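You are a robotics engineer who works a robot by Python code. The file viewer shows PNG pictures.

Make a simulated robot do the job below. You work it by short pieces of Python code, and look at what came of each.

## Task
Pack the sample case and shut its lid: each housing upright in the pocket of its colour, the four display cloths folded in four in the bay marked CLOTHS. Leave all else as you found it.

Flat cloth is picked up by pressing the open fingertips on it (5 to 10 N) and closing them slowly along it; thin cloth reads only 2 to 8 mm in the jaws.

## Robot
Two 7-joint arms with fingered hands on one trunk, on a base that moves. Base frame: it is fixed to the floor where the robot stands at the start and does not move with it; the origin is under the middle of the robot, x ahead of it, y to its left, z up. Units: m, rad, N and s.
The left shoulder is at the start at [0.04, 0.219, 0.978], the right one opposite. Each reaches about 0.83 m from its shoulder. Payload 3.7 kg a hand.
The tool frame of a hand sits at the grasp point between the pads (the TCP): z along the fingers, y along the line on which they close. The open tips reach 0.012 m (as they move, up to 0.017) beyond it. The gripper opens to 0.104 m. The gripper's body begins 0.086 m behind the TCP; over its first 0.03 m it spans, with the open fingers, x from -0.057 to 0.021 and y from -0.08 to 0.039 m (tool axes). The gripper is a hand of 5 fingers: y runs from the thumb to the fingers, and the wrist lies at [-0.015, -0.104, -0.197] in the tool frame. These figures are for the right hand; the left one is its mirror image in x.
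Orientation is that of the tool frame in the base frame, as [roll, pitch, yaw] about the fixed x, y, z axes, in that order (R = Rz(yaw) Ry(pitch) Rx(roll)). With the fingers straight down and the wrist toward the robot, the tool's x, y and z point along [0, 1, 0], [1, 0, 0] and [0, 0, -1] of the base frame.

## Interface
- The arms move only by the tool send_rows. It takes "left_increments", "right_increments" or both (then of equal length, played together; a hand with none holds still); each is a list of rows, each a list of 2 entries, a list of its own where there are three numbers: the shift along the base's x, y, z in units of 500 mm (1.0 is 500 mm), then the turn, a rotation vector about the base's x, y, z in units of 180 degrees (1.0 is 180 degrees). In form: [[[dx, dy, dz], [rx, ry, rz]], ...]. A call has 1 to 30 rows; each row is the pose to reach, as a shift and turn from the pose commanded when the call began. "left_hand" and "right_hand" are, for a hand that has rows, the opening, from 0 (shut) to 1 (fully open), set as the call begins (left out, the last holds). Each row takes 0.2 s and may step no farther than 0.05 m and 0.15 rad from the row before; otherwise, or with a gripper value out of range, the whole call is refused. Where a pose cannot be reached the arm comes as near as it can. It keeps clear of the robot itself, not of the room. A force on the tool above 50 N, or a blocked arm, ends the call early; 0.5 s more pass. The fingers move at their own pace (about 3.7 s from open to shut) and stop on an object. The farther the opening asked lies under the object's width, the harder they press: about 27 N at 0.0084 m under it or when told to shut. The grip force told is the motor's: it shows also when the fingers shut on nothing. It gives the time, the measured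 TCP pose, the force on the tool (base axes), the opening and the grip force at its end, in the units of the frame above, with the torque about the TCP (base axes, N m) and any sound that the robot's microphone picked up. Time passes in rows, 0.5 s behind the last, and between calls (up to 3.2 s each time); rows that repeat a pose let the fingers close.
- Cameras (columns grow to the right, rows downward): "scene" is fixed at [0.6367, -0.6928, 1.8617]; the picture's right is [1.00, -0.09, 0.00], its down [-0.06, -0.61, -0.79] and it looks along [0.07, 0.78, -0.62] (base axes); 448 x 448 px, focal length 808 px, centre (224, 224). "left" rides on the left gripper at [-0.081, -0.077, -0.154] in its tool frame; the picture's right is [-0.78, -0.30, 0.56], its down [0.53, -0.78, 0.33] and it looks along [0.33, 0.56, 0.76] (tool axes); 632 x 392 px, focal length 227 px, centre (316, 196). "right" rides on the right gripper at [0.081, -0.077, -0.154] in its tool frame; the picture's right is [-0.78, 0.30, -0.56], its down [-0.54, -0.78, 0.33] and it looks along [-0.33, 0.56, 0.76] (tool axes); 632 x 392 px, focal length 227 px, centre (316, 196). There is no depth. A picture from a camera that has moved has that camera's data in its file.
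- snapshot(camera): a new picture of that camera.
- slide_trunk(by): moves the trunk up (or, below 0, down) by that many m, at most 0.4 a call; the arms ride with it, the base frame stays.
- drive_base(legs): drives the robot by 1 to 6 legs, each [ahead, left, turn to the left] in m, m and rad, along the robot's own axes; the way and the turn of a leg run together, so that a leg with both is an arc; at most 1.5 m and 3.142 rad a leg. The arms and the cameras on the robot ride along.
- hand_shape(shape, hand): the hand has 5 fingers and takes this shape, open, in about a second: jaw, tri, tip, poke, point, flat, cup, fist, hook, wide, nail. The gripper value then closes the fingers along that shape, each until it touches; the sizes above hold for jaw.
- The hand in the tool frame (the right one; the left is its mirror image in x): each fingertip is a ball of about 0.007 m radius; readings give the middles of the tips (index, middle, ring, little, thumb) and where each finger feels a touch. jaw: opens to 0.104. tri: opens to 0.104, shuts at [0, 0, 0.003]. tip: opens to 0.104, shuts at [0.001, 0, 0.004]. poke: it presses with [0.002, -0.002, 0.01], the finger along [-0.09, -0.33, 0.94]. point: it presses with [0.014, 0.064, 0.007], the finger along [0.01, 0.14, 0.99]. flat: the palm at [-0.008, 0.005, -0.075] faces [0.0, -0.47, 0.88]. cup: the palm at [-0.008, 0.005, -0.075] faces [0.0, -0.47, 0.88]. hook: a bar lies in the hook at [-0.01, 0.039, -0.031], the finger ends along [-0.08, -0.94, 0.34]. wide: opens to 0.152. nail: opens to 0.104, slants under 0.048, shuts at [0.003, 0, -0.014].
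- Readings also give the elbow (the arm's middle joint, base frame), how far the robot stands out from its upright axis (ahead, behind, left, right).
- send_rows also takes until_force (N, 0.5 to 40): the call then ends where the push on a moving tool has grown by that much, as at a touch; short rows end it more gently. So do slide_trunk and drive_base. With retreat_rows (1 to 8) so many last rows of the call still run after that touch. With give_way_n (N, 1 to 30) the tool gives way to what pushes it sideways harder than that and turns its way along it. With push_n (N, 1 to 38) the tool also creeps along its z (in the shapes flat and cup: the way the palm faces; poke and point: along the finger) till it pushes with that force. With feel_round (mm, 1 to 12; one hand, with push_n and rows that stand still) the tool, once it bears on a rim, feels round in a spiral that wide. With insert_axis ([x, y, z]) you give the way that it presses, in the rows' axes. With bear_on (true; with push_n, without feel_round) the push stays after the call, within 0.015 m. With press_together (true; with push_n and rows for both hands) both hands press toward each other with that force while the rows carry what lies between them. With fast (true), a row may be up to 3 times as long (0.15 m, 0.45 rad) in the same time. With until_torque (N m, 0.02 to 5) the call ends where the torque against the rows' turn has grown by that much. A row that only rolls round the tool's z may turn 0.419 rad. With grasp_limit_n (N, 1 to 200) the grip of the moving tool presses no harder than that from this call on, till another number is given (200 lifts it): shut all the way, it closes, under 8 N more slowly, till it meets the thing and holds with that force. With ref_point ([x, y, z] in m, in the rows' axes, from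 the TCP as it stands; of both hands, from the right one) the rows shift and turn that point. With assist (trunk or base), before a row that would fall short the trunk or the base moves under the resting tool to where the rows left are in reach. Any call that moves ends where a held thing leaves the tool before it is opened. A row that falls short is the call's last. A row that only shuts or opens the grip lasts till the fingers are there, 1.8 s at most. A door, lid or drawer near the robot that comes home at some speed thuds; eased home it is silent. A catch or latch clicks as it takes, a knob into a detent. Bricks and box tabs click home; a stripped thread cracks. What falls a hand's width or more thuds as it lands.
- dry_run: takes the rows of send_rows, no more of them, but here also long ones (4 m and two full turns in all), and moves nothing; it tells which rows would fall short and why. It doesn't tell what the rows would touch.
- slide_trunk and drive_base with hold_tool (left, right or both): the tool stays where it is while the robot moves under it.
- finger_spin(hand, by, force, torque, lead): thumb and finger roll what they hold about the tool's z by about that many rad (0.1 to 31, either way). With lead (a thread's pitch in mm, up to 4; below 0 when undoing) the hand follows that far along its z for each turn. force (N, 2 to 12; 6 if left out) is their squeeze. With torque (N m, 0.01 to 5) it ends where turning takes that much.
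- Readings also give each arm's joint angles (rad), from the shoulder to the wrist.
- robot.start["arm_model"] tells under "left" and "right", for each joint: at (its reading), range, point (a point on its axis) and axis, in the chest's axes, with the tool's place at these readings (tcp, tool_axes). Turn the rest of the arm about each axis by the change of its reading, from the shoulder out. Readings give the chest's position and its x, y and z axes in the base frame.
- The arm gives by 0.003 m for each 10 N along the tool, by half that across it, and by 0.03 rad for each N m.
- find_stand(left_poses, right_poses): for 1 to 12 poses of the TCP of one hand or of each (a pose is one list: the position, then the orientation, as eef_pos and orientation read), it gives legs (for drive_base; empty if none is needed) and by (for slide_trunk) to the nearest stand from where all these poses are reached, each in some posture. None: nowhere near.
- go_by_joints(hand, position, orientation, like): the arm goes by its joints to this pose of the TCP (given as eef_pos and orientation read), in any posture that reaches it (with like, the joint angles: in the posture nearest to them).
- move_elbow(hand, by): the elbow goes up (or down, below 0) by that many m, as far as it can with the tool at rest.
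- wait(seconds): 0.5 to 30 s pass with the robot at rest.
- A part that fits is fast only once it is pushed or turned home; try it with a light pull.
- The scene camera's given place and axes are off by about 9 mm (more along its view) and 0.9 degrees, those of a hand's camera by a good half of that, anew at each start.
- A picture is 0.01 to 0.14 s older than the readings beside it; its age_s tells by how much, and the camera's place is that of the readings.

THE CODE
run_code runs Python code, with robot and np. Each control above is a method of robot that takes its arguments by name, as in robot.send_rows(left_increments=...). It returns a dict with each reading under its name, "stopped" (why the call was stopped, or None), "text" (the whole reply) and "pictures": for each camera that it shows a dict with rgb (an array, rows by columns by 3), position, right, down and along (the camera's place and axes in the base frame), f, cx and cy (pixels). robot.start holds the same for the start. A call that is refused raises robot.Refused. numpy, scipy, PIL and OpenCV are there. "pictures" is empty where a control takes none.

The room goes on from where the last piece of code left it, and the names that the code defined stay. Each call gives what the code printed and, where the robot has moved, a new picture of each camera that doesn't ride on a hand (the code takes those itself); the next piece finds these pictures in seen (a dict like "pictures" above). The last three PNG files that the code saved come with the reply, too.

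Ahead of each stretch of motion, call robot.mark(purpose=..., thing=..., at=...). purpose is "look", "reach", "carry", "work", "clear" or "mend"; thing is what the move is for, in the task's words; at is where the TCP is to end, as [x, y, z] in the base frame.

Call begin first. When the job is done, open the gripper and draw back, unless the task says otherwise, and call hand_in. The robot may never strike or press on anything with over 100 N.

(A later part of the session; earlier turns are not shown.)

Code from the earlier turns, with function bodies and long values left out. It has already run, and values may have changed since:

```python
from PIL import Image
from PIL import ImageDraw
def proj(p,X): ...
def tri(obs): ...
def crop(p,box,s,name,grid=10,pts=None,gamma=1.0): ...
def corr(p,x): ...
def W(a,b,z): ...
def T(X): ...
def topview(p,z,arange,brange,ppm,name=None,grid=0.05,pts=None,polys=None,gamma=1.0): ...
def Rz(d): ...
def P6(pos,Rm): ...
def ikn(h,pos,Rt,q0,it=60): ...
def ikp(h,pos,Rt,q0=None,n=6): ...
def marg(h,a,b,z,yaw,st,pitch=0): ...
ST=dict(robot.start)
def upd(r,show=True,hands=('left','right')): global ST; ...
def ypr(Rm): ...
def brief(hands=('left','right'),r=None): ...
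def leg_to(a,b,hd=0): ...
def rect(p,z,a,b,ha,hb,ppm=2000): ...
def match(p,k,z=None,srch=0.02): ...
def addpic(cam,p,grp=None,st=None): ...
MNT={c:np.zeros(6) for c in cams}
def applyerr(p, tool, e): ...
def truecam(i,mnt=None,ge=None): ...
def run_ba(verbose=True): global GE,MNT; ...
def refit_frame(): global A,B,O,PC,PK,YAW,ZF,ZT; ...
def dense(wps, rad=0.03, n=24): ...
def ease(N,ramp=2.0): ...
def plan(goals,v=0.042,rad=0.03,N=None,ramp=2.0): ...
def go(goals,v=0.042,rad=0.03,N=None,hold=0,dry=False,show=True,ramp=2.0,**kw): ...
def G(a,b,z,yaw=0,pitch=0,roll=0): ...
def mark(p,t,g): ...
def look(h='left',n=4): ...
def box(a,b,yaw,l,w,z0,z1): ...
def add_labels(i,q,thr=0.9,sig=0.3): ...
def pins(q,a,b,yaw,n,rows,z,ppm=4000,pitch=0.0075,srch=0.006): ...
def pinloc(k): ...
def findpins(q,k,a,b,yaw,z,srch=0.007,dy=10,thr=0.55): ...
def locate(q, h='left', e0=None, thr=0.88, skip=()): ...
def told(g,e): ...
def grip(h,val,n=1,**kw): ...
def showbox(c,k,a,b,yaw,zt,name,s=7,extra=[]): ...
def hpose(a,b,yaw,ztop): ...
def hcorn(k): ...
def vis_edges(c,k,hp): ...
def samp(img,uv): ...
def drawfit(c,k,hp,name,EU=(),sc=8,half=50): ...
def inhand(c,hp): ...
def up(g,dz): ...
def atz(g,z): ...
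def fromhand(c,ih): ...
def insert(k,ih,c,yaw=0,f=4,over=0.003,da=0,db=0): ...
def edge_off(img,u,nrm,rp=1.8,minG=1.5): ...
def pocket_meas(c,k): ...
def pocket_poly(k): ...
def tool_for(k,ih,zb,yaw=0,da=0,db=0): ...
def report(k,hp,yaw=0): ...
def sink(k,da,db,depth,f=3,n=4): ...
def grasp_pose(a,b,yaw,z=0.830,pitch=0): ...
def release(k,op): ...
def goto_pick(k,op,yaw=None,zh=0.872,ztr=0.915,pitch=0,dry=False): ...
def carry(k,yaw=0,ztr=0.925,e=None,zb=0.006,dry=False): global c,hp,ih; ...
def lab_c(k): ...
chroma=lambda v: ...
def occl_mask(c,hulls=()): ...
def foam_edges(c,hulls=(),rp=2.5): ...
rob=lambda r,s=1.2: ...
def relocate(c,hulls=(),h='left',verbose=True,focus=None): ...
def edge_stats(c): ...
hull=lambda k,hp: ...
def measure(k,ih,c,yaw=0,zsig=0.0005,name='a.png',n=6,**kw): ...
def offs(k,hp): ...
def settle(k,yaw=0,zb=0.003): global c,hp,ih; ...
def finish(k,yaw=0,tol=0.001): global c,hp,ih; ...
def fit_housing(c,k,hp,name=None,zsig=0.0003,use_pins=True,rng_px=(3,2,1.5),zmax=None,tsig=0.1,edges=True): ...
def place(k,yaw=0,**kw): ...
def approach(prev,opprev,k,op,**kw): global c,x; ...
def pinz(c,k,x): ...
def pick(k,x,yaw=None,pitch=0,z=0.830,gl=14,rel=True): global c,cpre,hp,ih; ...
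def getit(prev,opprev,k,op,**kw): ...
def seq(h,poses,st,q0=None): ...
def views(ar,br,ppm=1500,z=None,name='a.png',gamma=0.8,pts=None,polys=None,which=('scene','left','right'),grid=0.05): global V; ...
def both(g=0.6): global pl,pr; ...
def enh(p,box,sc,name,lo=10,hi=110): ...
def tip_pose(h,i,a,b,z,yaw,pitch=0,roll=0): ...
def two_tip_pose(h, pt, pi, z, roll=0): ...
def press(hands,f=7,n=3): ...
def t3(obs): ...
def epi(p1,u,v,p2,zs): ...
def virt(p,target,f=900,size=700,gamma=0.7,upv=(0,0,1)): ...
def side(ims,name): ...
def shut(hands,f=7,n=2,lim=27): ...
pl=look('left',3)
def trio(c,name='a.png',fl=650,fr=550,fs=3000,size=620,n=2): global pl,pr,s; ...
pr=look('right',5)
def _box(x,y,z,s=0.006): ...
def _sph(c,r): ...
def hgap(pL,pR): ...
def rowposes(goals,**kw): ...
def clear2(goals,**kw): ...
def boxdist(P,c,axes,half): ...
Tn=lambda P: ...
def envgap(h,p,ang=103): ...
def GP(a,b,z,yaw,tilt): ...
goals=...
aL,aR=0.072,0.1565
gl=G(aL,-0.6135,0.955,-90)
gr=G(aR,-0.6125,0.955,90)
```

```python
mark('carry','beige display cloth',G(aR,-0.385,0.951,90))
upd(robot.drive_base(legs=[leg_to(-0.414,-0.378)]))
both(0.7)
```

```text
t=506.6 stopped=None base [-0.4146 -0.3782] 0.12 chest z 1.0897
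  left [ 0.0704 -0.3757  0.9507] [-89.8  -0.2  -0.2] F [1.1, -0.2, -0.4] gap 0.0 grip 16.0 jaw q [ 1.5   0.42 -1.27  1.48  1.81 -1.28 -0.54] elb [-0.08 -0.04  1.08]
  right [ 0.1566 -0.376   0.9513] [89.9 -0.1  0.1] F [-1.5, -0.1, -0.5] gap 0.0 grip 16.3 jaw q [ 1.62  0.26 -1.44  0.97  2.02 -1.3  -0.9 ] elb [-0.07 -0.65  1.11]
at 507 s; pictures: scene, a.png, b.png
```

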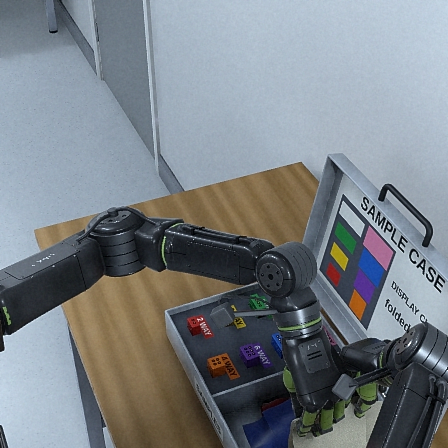

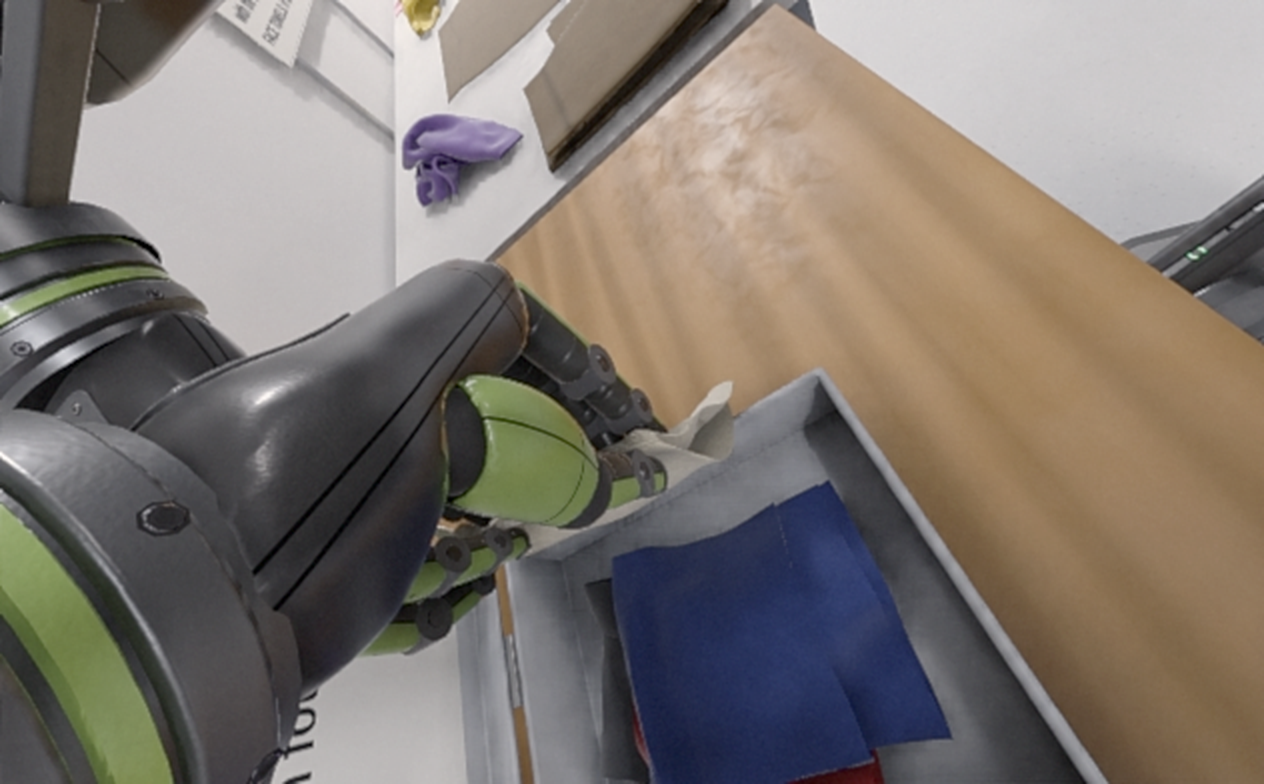

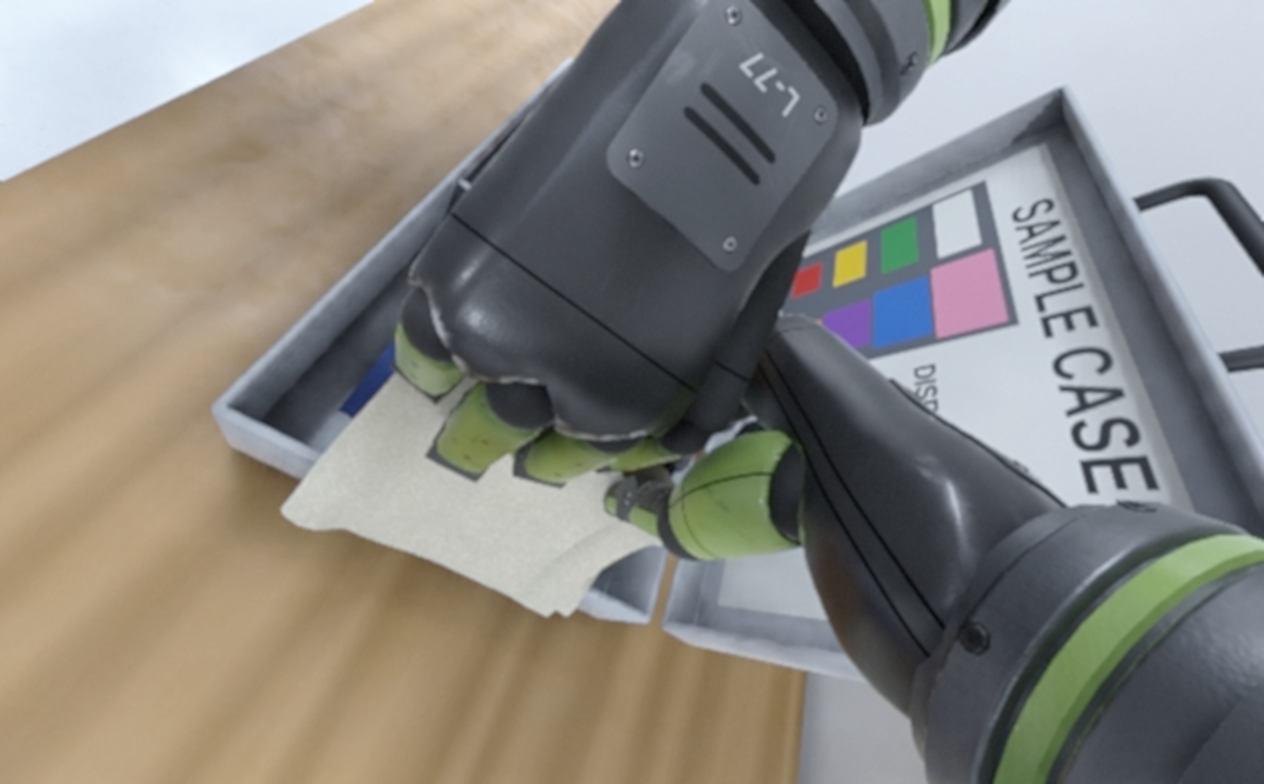

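```python
path=[(-0.364,0.917),(-0.33,0.892),(-0.29,0.876),(-0.262,0.867)]
mark('carry','beige display cloth',G(aR,-0.262,0.867,90))
go({'left':[G(aL,b,z,-90) for b,z in path],'right':[G(aR,b,z,90) for b,z in path]},v=0.016,rad=0.02)
both(0.7)
```

```text
t=510.2 stopped=None base [-0.4146 -0.3782] 0.12 chest z 1.0897
  left [ 0.0719 -0.2627  0.8673] [-89.8   0.1   0.2] F [0.5, -0.3, -0.3] gap 0.0 grip 15.9 jaw q [ 1.31  0.71 -1.27  1.57  1.82 -1.23 -0.8 ] elb [-0.13  0.04  1.03]
  right [ 0.1555 -0.2634  0.8674] [89.9 -0.2  0. ] F [-0.8, -0.2, 0.0] gap 0.0 grip 15.6 jaw q [ 1.5  -0.06 -1.48  0.68  1.95 -1.15 -0.94] elb [-0.06 -0.55  1.07]
    left joints allow a turn about the tool's z of : [1.222, -2.967]
    right joints allow a turn about the tool's z of : [1.745, -0.175]
at 510 s; pictures: scene, a.png, b.png
```

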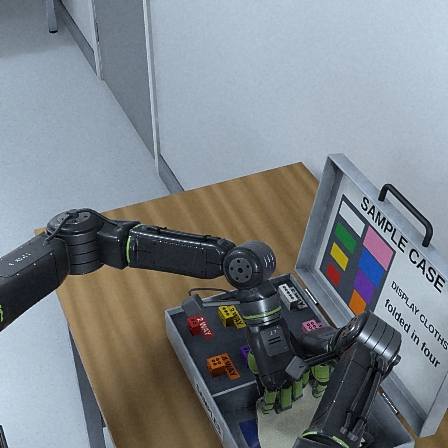

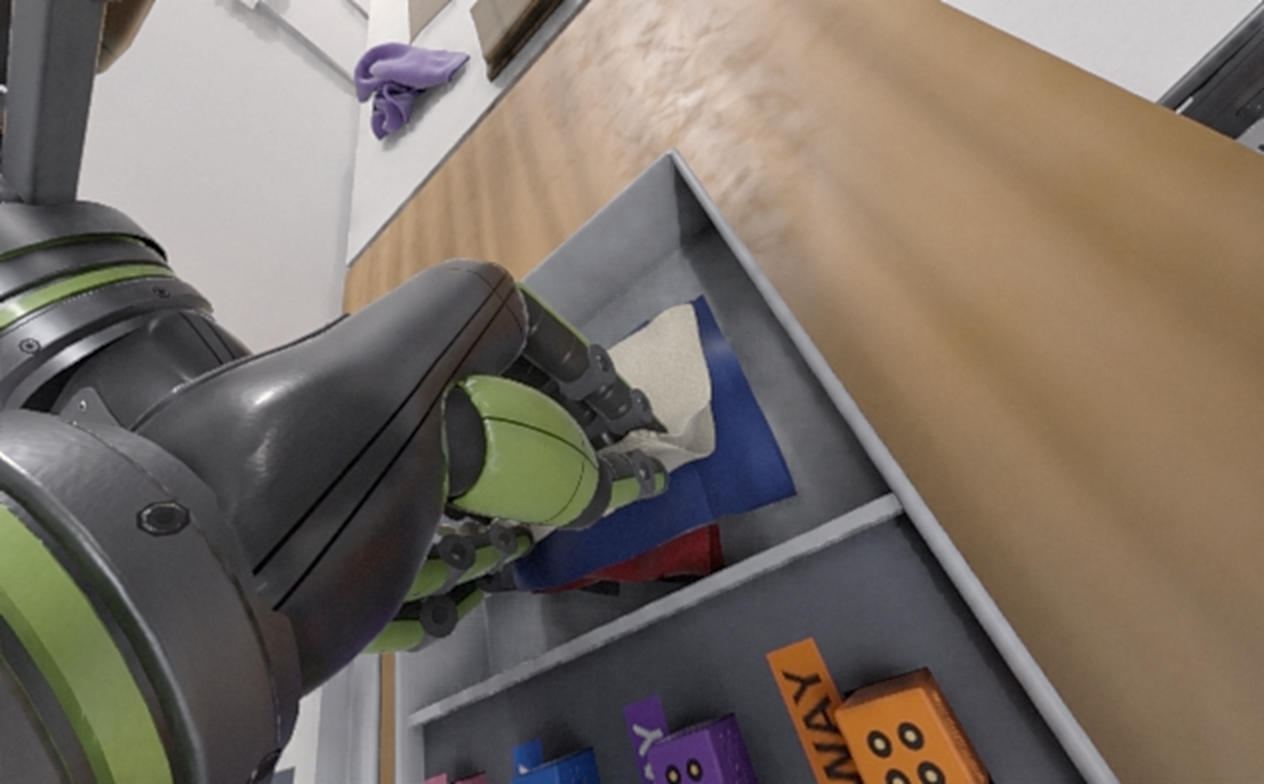

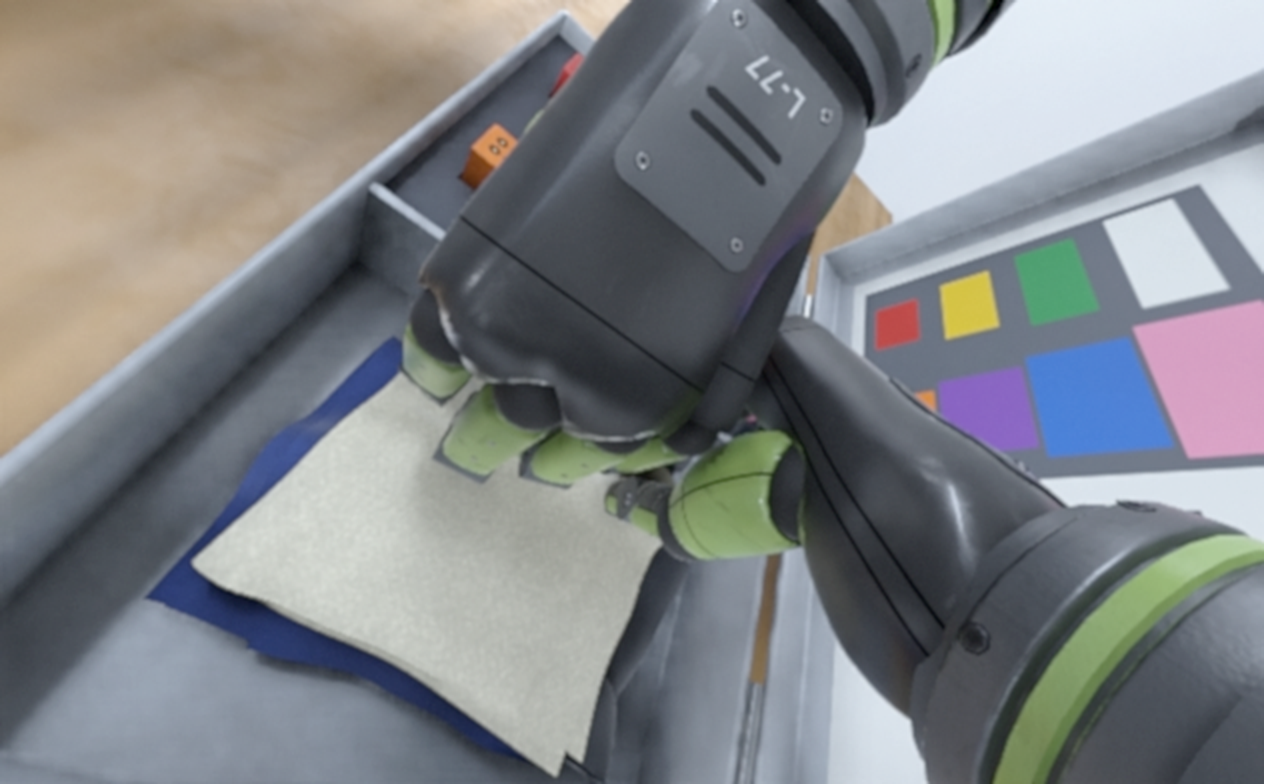

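```python
path=[(-0.255,0.860),(-0.245,0.863),(-0.238,0.877),(-0.238,0.905)]
mark('clear','beige display cloth',G(aR,-0.238,0.905,90))
go({'left':[G(aL-0.001,b,z,-90) for b,z in path],'right':[G(aR+0.001,b,z,90) for b,z in path]},N=11,rad=0.006,left_hand=0.27,right_hand=0.27,ramp=3)
both(0.7)
```

```text
t=512.8 stopped=None base [-0.4146 -0.3782] 0.12 chest z 1.0897
  left [ 0.0704 -0.2378  0.9052] [-90.2   0.   -0.3] F [-0.5, 0.0, -0.6] gap 0.0293 grip 0.0 jaw q [ 1.36  0.75 -1.22  1.57  1.88 -1.33 -0.81] elb [-0.14  0.05  1.05]
  right [ 0.1578 -0.2372  0.9047] [90.   0.2 -0.1] F [0.2, -0.3, -0.2] gap 0.0282 grip 0.0 jaw q [ 1.56 -0.18 -1.42  0.52  1.95 -1.22 -0.95] elb [-0.07 -0.52  1.09]
    left joints allow a turn about the tool's z of : [1.222, -2.967]
    right joints allow a turn about the tool's z of : [1.745, 0.0]
at 513 s; pictures: scene, a.png, b.png
```

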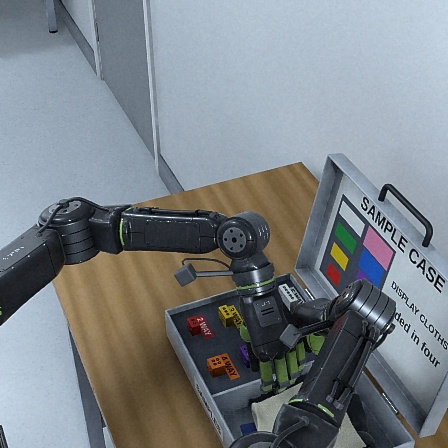

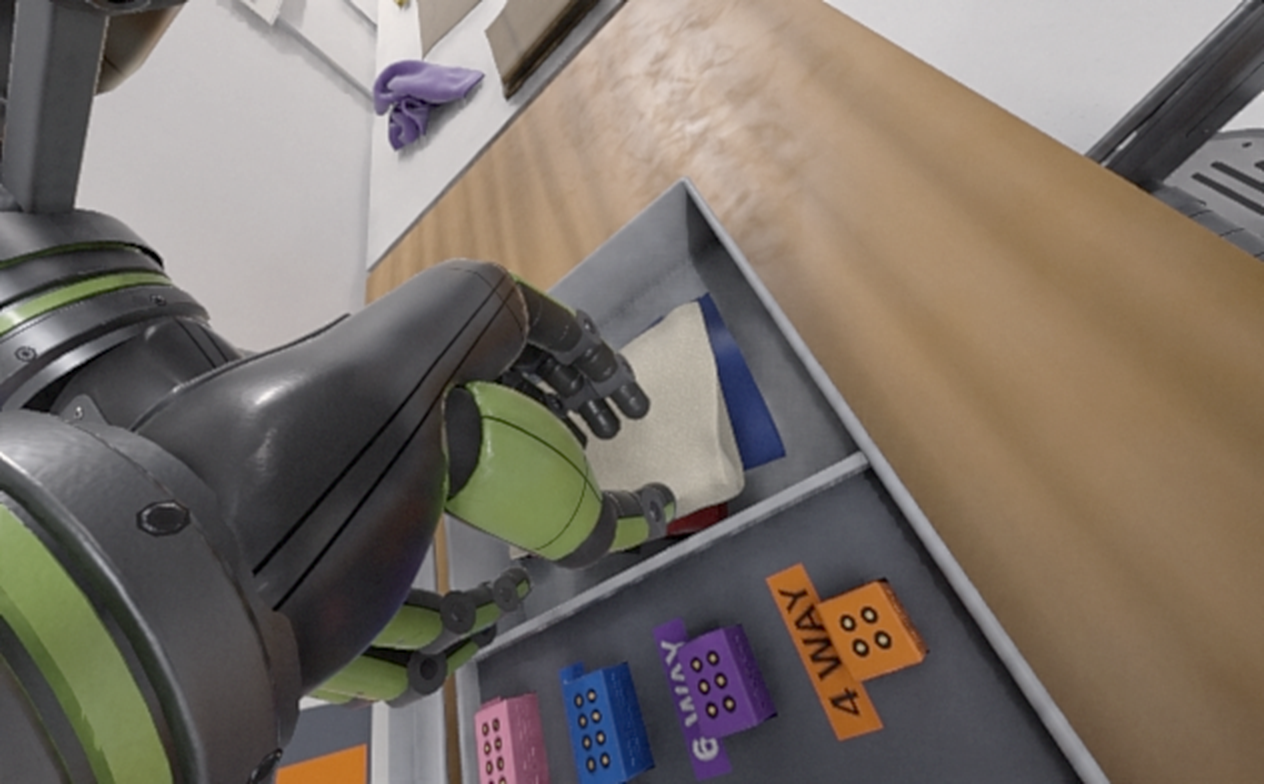

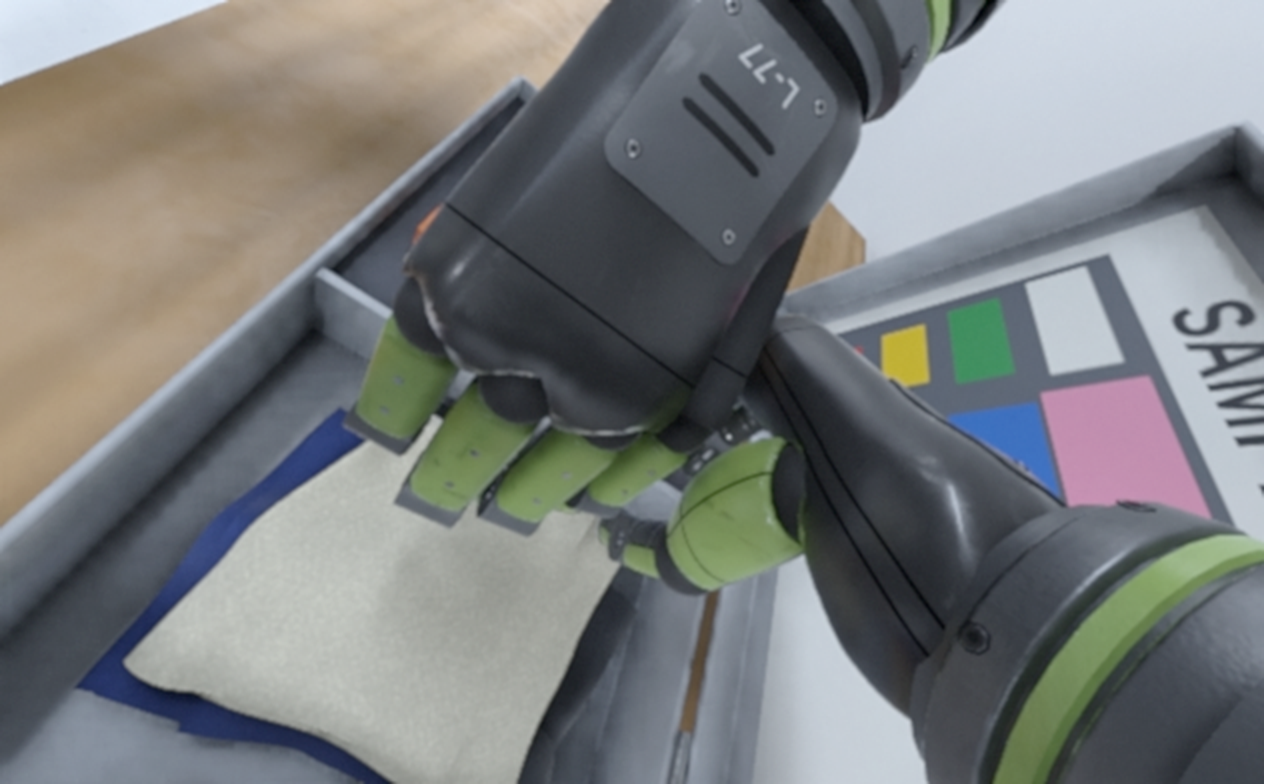

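```python
import os,glob
fs=sorted(glob.glob('pics/*'),key=os.path.getmtime);print(len(fs),fs[-70:])
```

```text
2996 ['pics/1449_scene.png', 'pics/277_left.json', 'pics/255_left.json', 'pics/1563_right.png', 'pics/437_left.json', 'pics/1026_scene.json', 'pics/443_scene.json', 'pics/1391_scene.json', 'pics/1313_right.json', 'pics/296_left.json', 'pics/824_scene.json', 'pics/268_left.png', 'pics/252_left.png', 'pics/000_right.json', 'pics/203_left.png', 'pics/1151_left.json', 'pics/1504_right.png', 'pics/1423_scene.json', 'pics/1334_right.json', 'pics/905_right.json', 'pics/1241_left.json', 'pics/225_left.json', 'pics/713_left.json', 'pics/918_right.png', 'pics/161_left.json', 'pics/1308_scene.json', 'pics/1569_left.png', 'pics/814_scene.png', 'pics/530_right.png', 'pics/598_right.json', 'pics/960_left.json', 'pics/1604_left.json', 'pics/1702_left.png', 'pics/134_left.json', 'pics/274_left.png', 'pics/931_left.png', 'pics/1507_left.json', 'pics/883_left.json', 'pics/1260_scene.json', 'pics/077_left.json', 'pics/1198_right.json', 'pics/605_left.json', 'pics/1584_right.json', 'pics/1654_left.png', 'pics/792_left.png', 'pics/1511_scene.json', 'pics/1402_right.png', 'pics/1309_scene.json', 'pics/1224_right.json', 'pics/267_left.json', 'pics/683_scene.json', 'pics/683_scene.png', 'pics/1545_left.json', 'pics/1080_scene.png', 'pics/930_scene.png', 'pics/1387_right.json', 'pics/729_right.json', 'pics/279_left.json', 'pics/871_left.png', 'pics/620_scene.png', 'pics/877_scene.json', 'pics/1083_left.png', 'pics/1410_right.png', 'pics/1688_right.png', 'pics/1233_right.json', 'pics/017_right.png', 'pics/840_scene.png', 'pics/1492_left.json', 'pics/501_left.png', 'pics/1469_left.png']
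at 513 s; pictures: none, as the robot has not moved
```

```python
ls=sorted([(int(os.path.basename(f).split('_')[0]),f) for f in glob.glob('pics/*_left.png')])
print(ls[-1]);sel=ls[-150::3]
sheet=Image.new('RGB',(1900,5*130))
d=ImageDraw.Draw(sheet)
for i,(n,f) in enumerate(sel):
    sheet.paste(Image.open(f).resize((190,118)),((i%10)*190,(i//10)*130+12));d.text(((i%10)*190,(i//10)*130),str(n),fill=(255,255,0))
sheet.save('a.png');print(open(ls[-1][1].replace('.png','.json')).read()[:600])
```

```text
(1726, 'pics/1726_left.png')
{"position": [0.6688, 0.1785, 1.0597], "right": [-0.8317, 0.053, -0.5527], "down": [0.28, 0.8996, -0.335], "along": [0.4795, -0.4334, -0.763], "f": 226.8, "cx": 316.0, "cy": 196.0, "age_s": 0.025}
at 513 s; pictures: a.png
```

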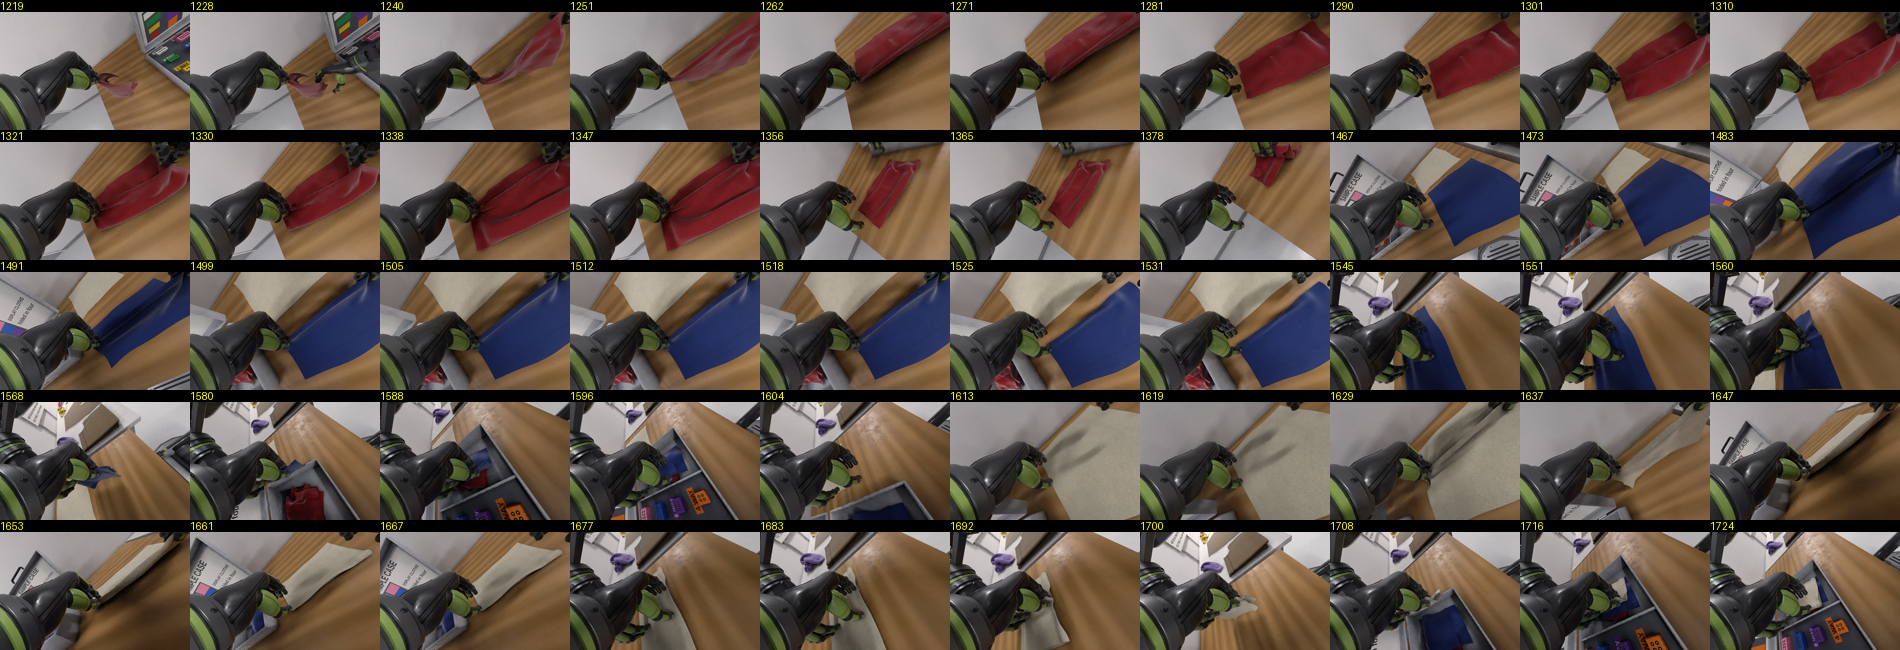

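```python
import json
def loadp(n,h,k=1):
    p=json.load(open('pics/%03d_%s.json'%(n,h)))
    ims=[np.array(Image.open('pics/%03d_%s.png'%(m,h)).convert('RGB')).astype(float) for m in range(n,n+k) if os.path.exists('pics/%03d_%s.png'%(m,h))]
    p['rgb']=np.mean(ims,0).astype(np.uint8)
    for q in('position','right','down','along'):p[q]=np.array(p[q])
    return corr(p,MNT[h]) if h in MNT else p
rs=sorted([int(os.path.basename(f).split('_')[0]) for f in glob.glob('pics/*_right.png')]);print([n for n in rs if 1380<n<1480])
p1=loadp(1580,'left',3)
nr=[n for n in rs if 1380<n<1466][-3]
p2=loadp(nr,'right',3)
side([topview(p1,0.83,(0,0.25),(-0.42,-0.19),3000,gamma=0.6),topview(p2,0.83,(0,0.25),(-0.42,-0.19),3000,gamma=0.6)],'a.png')
p3=loadp(1365,'left',2)
side([topview(p3,0.803,(-0.15,0.25),(-0.05,0.40),2000,gamma=0.6)],'b.png')
```

```text
[1381, 1382, 1383, 1386, 1387, 1388, 1397, 1398, 1399, 1400, 1401, 1402, 1403, 1410, 1411, 1412, 1413, 1414, 1415, 1416, 1417, 1429, 1430, 1431, 1432, 1441, 1442, 1443, 1444, 1456, 1457, 1458, 1459, 1460, 1461, 1462, 1463, 1470, 1471, 1472, 1476, 1477, 1478]
at 513 s; pictures: a.png, b.png
```

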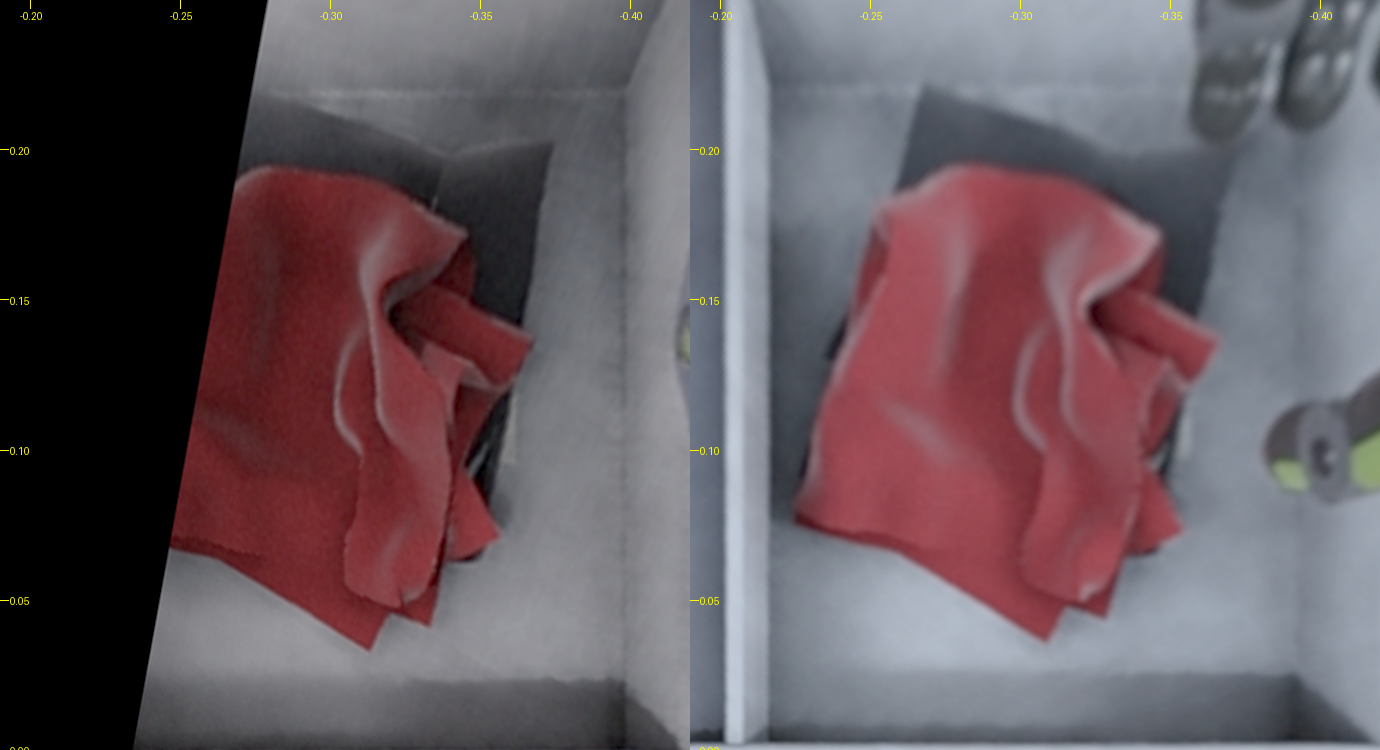

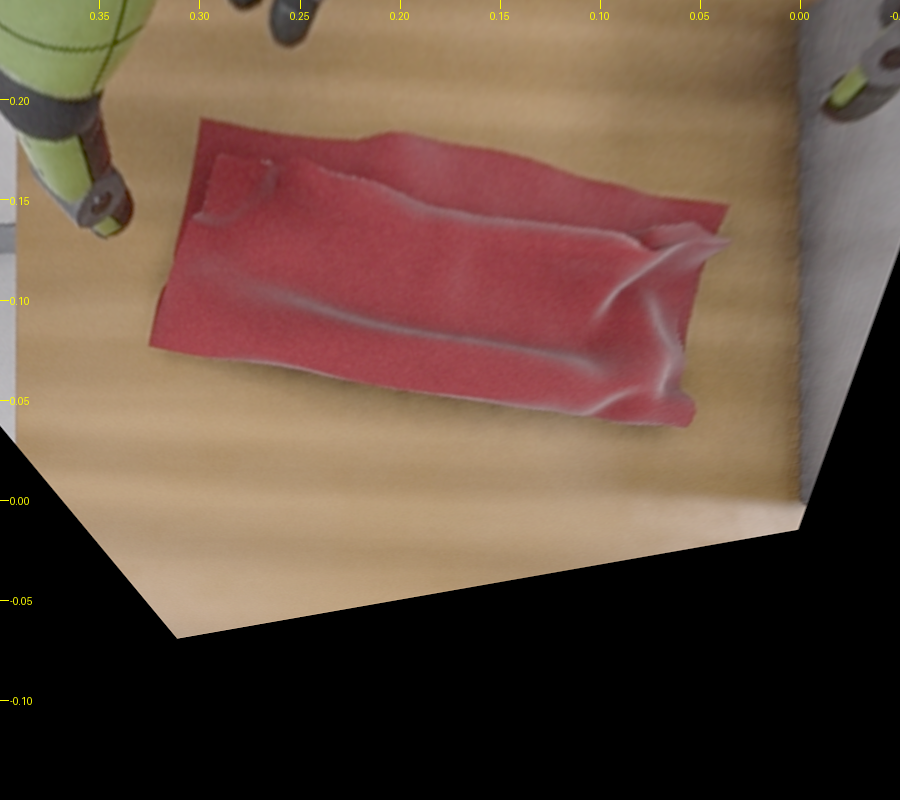

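```python
print([n for n in rs if n>1560])
sc=look('scene',5)
H0=W(0.33,-0.205,1.13)
cands={'sc':sc,'r1571':loadp(1571,'right',3),'r1703':loadp(1703,'right',3),'l1647':loadp(1647,'left',3),'r1583':loadp(1583,'right',3)}
for k,p in cands.items(): print(k,T(p['position']).round(3),proj(p,H0).round(1))
crop(sc,(365,170,445,250),8,'a.png')
crop(cands['r1571'],(520,15,610,105),7,'b.png')
crop(cands['l1647'],(20,100,110,190),7,'c.png')
ims=[Image.open(n).copy() for n in('a.png','b.png','c.png')];side(ims,'a.png')
crop(cands['r1703'],(505,0,595,90),7,'b.png')
crop(cands['r1583'],(542,65,632,195),6,'c.png')
```

```text
[1563, 1564, 1565, 1571, 1572, 1573, 1583, 1584, 1585, 1591, 1592, 1593, 1599, 1600, 1601, 1607, 1608, 1609, 1616, 1617, 1618, 1622, 1623, 1624, 1632, 1633, 1634, 1640, 1641, 1642, 1650, 1651, 1652, 1656, 1657, 1658, 1664, 1665, 1666, 1670, 1671, 1672, 1680, 1681, 1682, 1686, 1687, 1688, 1695, 1696, 1697, 1703, 1704, 1705, 1711, 1712, 1713, 1719, 1720, 1721, 1727, 1728, 1729]
sc [-0.296 -0.976  1.863] [412.7 207.6]
r1571 [ 0.015 -0.707  1.109] [568.1  55.3]
r1703 [ 0.072 -0.693  1.109] [553.3  30.3]
l1647 [-0.102 -0.575  0.921] [ 59.1 139.7]
r1583 [ 0.079 -0.467  1.108] [624.5 117.2]
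at 513 s; pictures: a.png, b.png, c.png
```

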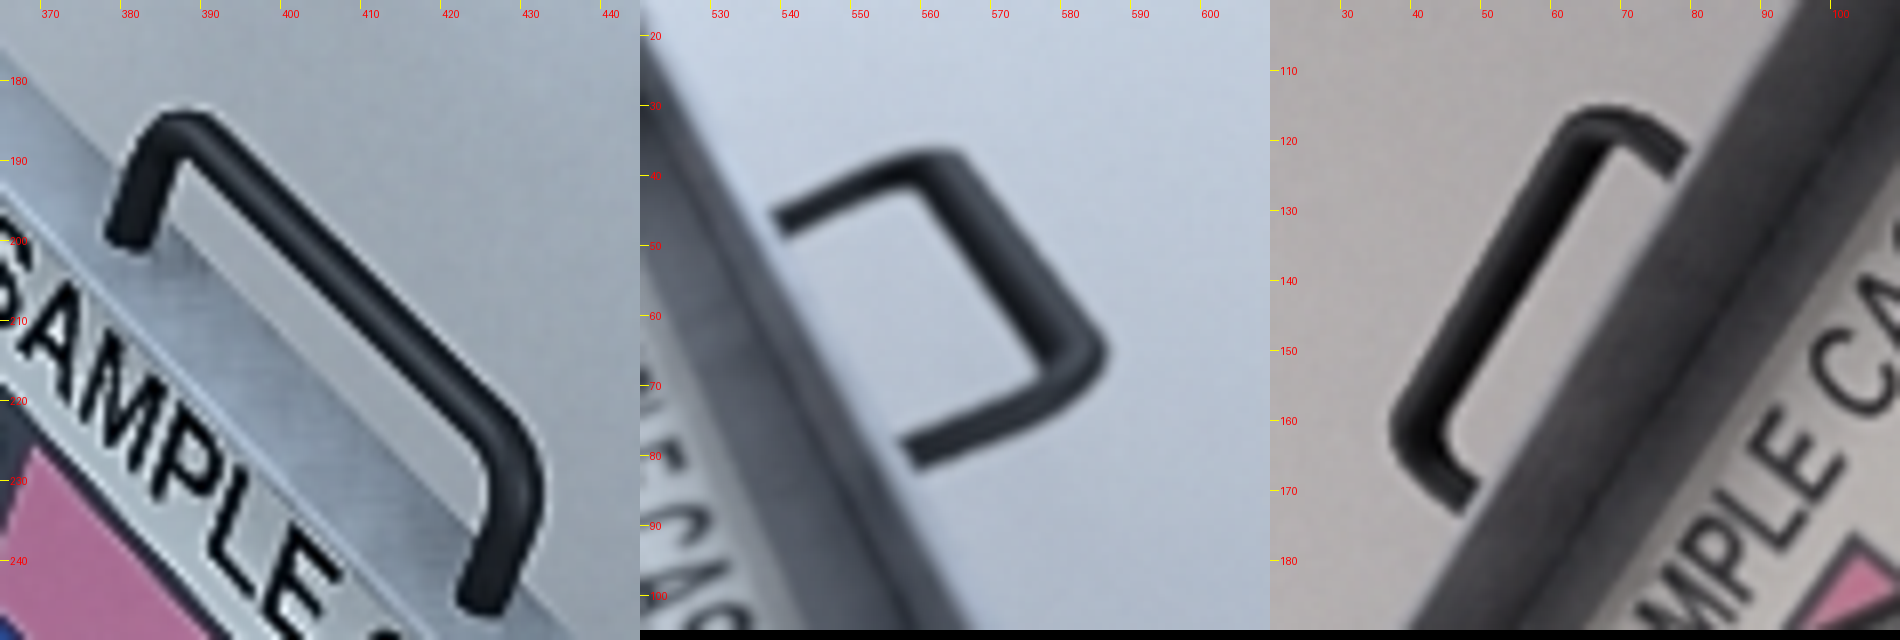

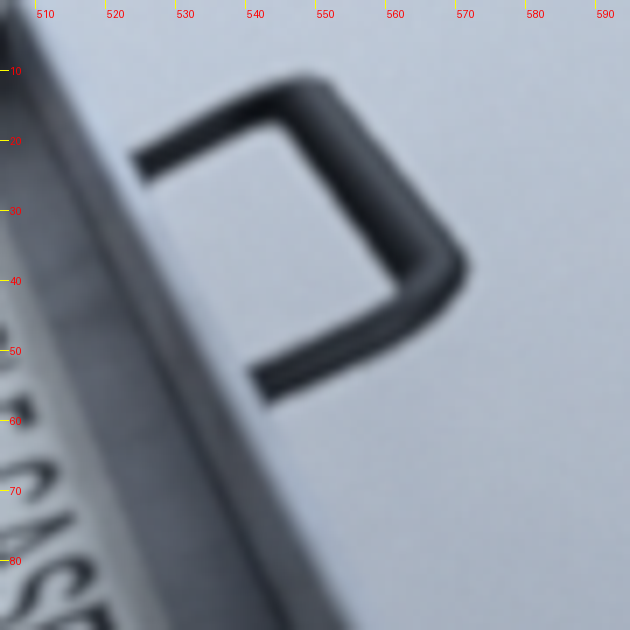

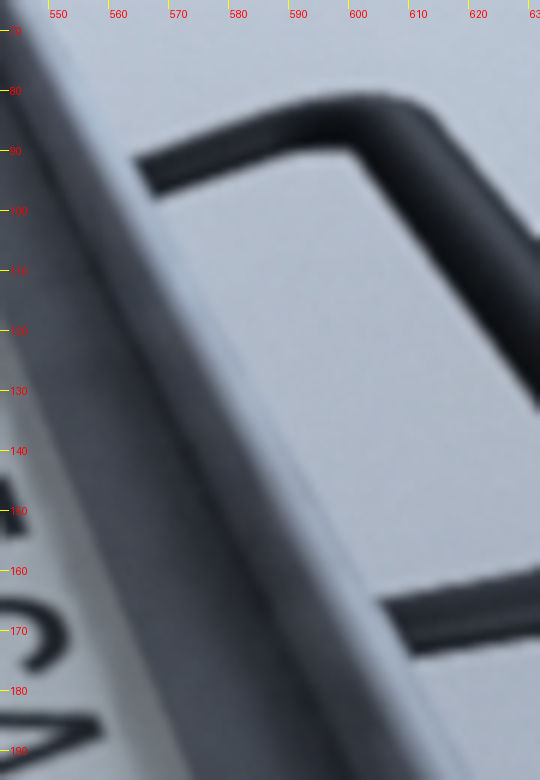

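```python
c_=cands
for nm,obs in {'bar L':[('sc',386.7,184.5),('r1571',561,37.2),('r1703',547,12.4),('l1647',39,163.5),('r1583',603.5,80.5)],
               'bar R':[('sc',431.3,227.3),('r1571',585,68.5),('r1703',569.7,41.6),('l1647',67.8,116)],
               'foot L':[('sc',381.2,199.5),('r1571',539.5,47),('r1703',524.5,24),('r1583',565.5,95)],
               'foot R':[('sc',425,245),('r1571',558,80),('r1703',541.5,55),('r1583',607.5,170)]}.items():
    X,e=tri([(c_[k],u,v) for k,u,v in obs]);print(nm,T(X).round(4),e)
hp={'l1637':loadp(1637,'left',3),'l1580':loadp(1580,'left',3),'r1591':loadp(1591,'right',3),'r1680':loadp(1680,'right',3),'sc':loadp(1,'scene',1) if False else sc}
for k,p in hp.items(): print(k,T(p['position']).round(3),[proj(p,W(0.25,b,0.862)).round(1) for b in(-0.3,-0.345)])
side([virt(p,W(0.25,-0.33,0.862),f,500,0.8) for p,f in((hp['l1637'],700),(hp['l1580'],1000),(hp['r1680'],1600))],'a.png')
```

```text
bar L [ 0.3265 -0.1434  1.1344] [array([ 2.1, -1. ]), array([-1.5, -0.5]), array([-1.8, -0.2]), array([ 1. , -1.2]), array([ 0. , -1.4])]
bar R [ 0.3276 -0.2594  1.1345] [array([ 1.6, -0.6]), array([-1.3, -0.9]), array([-1.1, -0.7]), array([ 0.9, -0.7])]
foot L [ 0.3192 -0.1464  1.1081] [array([ 2.5, -0.1]), array([-1.1, -0.1]), array([-1.2,  0.1]), array([ 1.4, -2.2])]
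foot R [ 0.3194 -0.2658  1.1069] [array([2.7, 0.5]), array([-1.2, -0.4]), array([-1.2,  0.1]), array([ 2. , -2.8])]
l1637 [ 0.223 -0.572  1.101] [array([254.1, 390.9]), array([279.9, 374.8])]
l1580 [ 0.004 -0.305  1.098] [array([264.7, 378.6]), array([259. , 334.9])]
r1591 [ 0.075 -0.343  1.019] [array([386. , 323.8]), array([378.9, 386.9])]
r1680 [ 0.036 -0.694  0.972] [array([452.3, 104.4]), array([453.2, 120.4])]
sc [-0.296 -0.976  1.863] [array([379.7, 388.1]), array([395.2, 409.1])]
at 513 s; pictures: a.png
```

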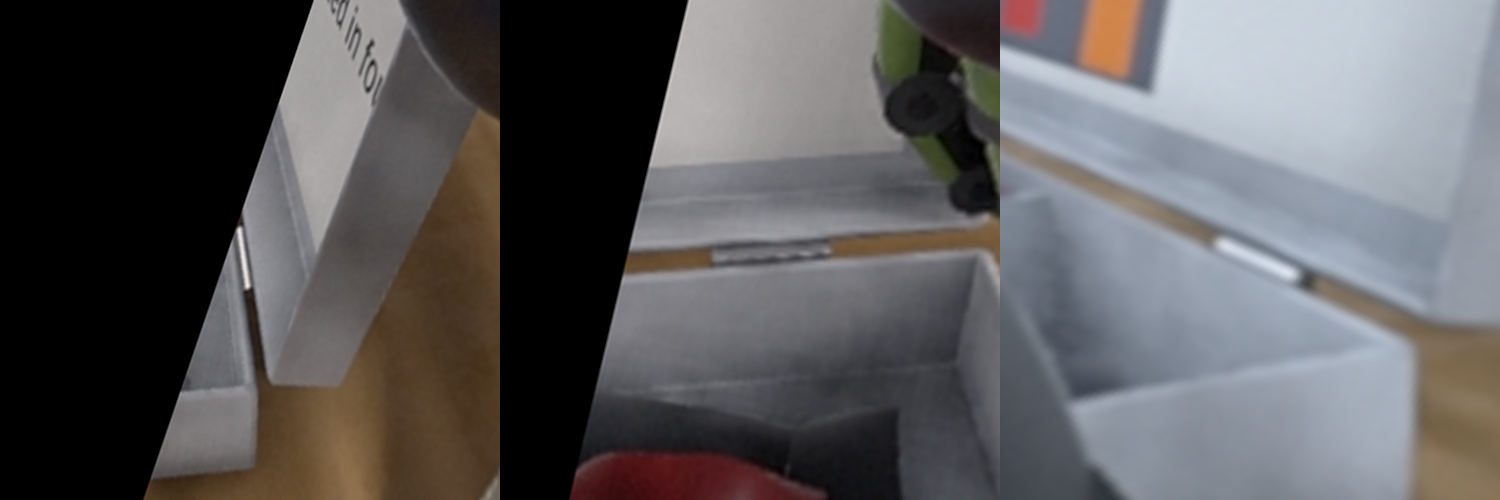

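```python
HA,HZ=0.251,0.861;BR=np.array([0.327-HA,1.1345-HZ]);RB=np.linalg.norm(BR);TH0=np.degrees(np.arctan2(BR[1],-BR[0]));TH1=TH0-102.5
print(RB,TH0,TH1)
def barat(s):
    t=np.radians(TH0+(TH1-TH0)*s);return HA-RB*np.cos(t),HZ+RB*np.sin(t)
def lidpose(s,p0,p1,b,dep=0.004):
    a,z=barat(s);p=p0+(p1-p0)*s
    return (a+dep*np.sin(np.radians(p)),b,z-dep*np.cos(np.radians(p)),0,p)
print({k:v for k,v in robot.start.items() if k not in('pictures','arm_model','text') and not k.startswith(('left','right'))})
for j in robot.start['arm_model']['left']['joints'] if 'joints' in robot.start['arm_model']['left'] else []: print(j)
for st in [(-0.414,-0.378,z) for z in(1.09,1.15,1.2,1.25,1.3)]+[(-0.46,-0.40,z) for z in(1.09,1.15,1.2,1.25)]:
    for p0,p1 in((20,58),(30,50)):
        print(st,p0,p1,seq('left',[lidpose(s,p0,p1,-0.205) for s in np.linspace(0,1,8)],st))
```

```text
0.2838630831932889 105.52951320110495 3.0295132011049475
{'stopped': None, 'time_s': 0.0, 'trunk travel left (down, up)': [-0.215, 0.256], 'robot x, y, heading': [0.0002, -0.001, -0.0], 'stands out': [0.54, 0.43, 0.52, 0.42], 'chest position': [0.0011, 0.0009, 0.9775], 'chest axes': [[1.0, 0.0, -0.0009], [0.0, 1.0, -0.0009], [0.0009, 0.0009, 1.0]]}
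(-0.414, -0.378, 1.09) 20 58  0.76(2) 0.84(6) 0.68(4) 0.32(4) 0.02(4) XX100(4) XX94(4) 0.04(4)
(-0.414, -0.378, 1.09) 30 50  0.86(2) 0.86(6) 0.62(4) 0.30(4) 0.02(4) XX96(4) XX112(4) XX27(4)
(-0.414, -0.378, 1.15) 20 58  0.82(2) 0.87(6) 0.60(4) 0.26(4) XX5(4) XX66(4) XX17(4) 0.23(4)
(-0.414, -0.378, 1.15) 30 50  0.90(2) 0.88(6) 0.54(4) 0.24(4) XX4(4) XX69(4) XX40(4) 0.13(4)
(-0.414, -0.378, 1.2) 20 58  0.85(2) 0.89(6) 0.56(4) 0.24(4) 0.03(4) XX18(4) 0.12(4) 0.40(4)
(-0.414, -0.378, 1.2) 30 50  0.92(2) 0.85(4) 0.51(4) 0.23(4) 0.03(4) XX25(4) 0.07(4) 0.30(4)
(-0.414, -0.378, 1.25) 20 58  0.87(2) 0.92(4) 0.54(4) 0.25(4) 0.09(4) 0.09(4) 0.28(4) 0.59(4)
(-0.414, -0.378, 1.25) 30 50  0.92(2) 0.84(4) 0.51(4) 0.25(4) 0.09(4) 0.07(4) 0.22(4) 0.48(4)
(-0.414, -0.378, 1.3) 20 58  0.86(2) 0.92(4) 0.56(4) 0.30(4) 0.18(4) 0.23(4) 0.45(4) 0.80(4)
(-0.414, -0.378, 1.3) 30 50  0.90(2) 0.85(4) 0.53(4) 0.30(4) 0.18(4) 0.21(4) 0.39(4) 0.68(4)
(-0.46, -0.4, 1.09) 20 58  XX4(4) 0.94(2) 0.86(6) 0.49(4) 0.18(4) XX18(4) XX30(4) 0.13(4)
(-0.46, -0.4, 1.09) 30 50  0.71(4) 0.99(6) 0.80(4) 0.46(4) 0.18(4) XX14(4) XX41(4) 0.06(4)
(-0.46, -0.4, 1.15) 20 58  0.52(4) 0.99(2) 0.79(4) 0.43(4) 0.16(4) 0.02(4) 0.08(4) 0.31(4)
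(-0.46, -0.4, 1.15) 30 50  0.79(2) 1.02(6) 0.73(4) 0.41(4) 0.16(4) 0.02(4) 0.05(4) 0.22(4)
(-0.46, -0.4, 1.2) 20 58  0.64(4) 1.01(2) 0.75(4) 0.41(4) 0.18(4) 0.10(4) 0.21(4) 0.47(4)
(-0.46, -0.4, 1.2) 30 50  0.82(2) 1.05(2) 0.70(4) 0.40(4) 0.18(4) 0.09(4) 0.17(4) 0.38(4)
(-0.46, -0.4, 1.25) 20 58  0.69(4) 1.03(2) 0.73(4) 0.42(4) 0.23(4) 0.21(4) 0.36(4) 0.66(4)
(-0.46, -0.4, 1.25) 30 50  0.82(2) 1.05(2) 0.70(4) 0.41(4) 0.23(4) 0.20(4) 0.31(4) 0.55(4)
at 513 s; pictures: none, as the robot has not moved
```

```python
for l,r in(((697,303),(124,662)),((708,293),(78,687)),((785,456),(341,409))):
    X,e=tri([(pl,l[0]/2,l[1]/2),(pr,r[0]/2,r[1]/2)]);print(T(X).round(3),e)
pra=loadp(1719,'right',3)
side([virt(pl,W(0.12,-0.30,0.84),900,620,0.8),virt(pr,W(0.12,-0.30,0.84),600,620,0.8),virt(sc,W(0.12,-0.28,0.84),3500,620,0.8)],'a.png')
for st in [(-0.47,-0.45,1.21),(-0.46,-0.48,1.21),(-0.48,-0.42,1.21),(-0.45,-0.52,1.21),(-0.46,-0.48,1.17)]:
    for p0,p1 in((20,58),(22,62)):
        print(st,p0,p1,seq('left',[lidpose(s,p0,p1,-0.205) for s in np.linspace(0,1,8)],st))
```

```text
[ 0.037 -0.355  0.82 ] [array([-0.9,  1.6]), array([-5. ,  0.5])]
[ 0.029 -0.366  0.808] [array([-1. ,  1.7]), array([-5.8,  0.7])]
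[ 0.037 -0.242  0.806] [array([-1.2,  1.5]), array([-2.5, -0.3])]
(-0.47, -0.45, 1.21) 20 58  0.50(4) 1.08(2) 0.80(4) 0.46(4) 0.24(4) 0.17(4) 0.28(4) 0.54(4)
(-0.47, -0.45, 1.21) 22 62  0.58(4) 1.10(2) 0.77(4) 0.44(4) 0.23(4) 0.18(4) 0.31(4) 0.59(4)
(-0.46, -0.48, 1.21) 20 58  0.60(4) 1.14(6) 0.77(4) 0.44(4) 0.22(4) 0.16(4) 0.27(4) 0.54(4)
(-0.46, -0.48, 1.21) 22 62  0.67(4) 1.16(6) 0.75(4) 0.43(4) 0.22(4) 0.18(4) 0.31(4) 0.59(4)
(-0.48, -0.42, 1.21) 20 58  0.31(4) 1.00(2) 0.83(4) 0.49(4) 0.26(4) 0.19(4) 0.29(4) 0.55(4)
(-0.48, -0.42, 1.21) 22 62  0.44(4) 1.02(2) 0.81(4) 0.48(4) 0.26(4) 0.20(4) 0.33(4) 0.60(4)
(-0.45, -0.52, 1.21) 20 58  0.64(4) 1.17(6) 0.77(4) 0.45(4) 0.24(4) 0.18(4) 0.30(4) 0.56(4)
(-0.45, -0.52, 1.21) 22 62  0.71(4) 1.15(4) 0.74(4) 0.43(4) 0.23(4) 0.20(4) 0.33(4) 0.61(7)
(-0.46, -0.48, 1.17) 20 58  0.51(4) 1.09(6) 0.79(4) 0.45(4) 0.20(4) 0.09(4) 0.17(4) 0.40(4)
(-0.46, -0.48, 1.17) 22 62  0.60(4) 1.11(6) 0.77(4) 0.43(4) 0.19(4) 0.10(4) 0.20(4) 0.45(4)
at 513 s; pictures: a.png
```

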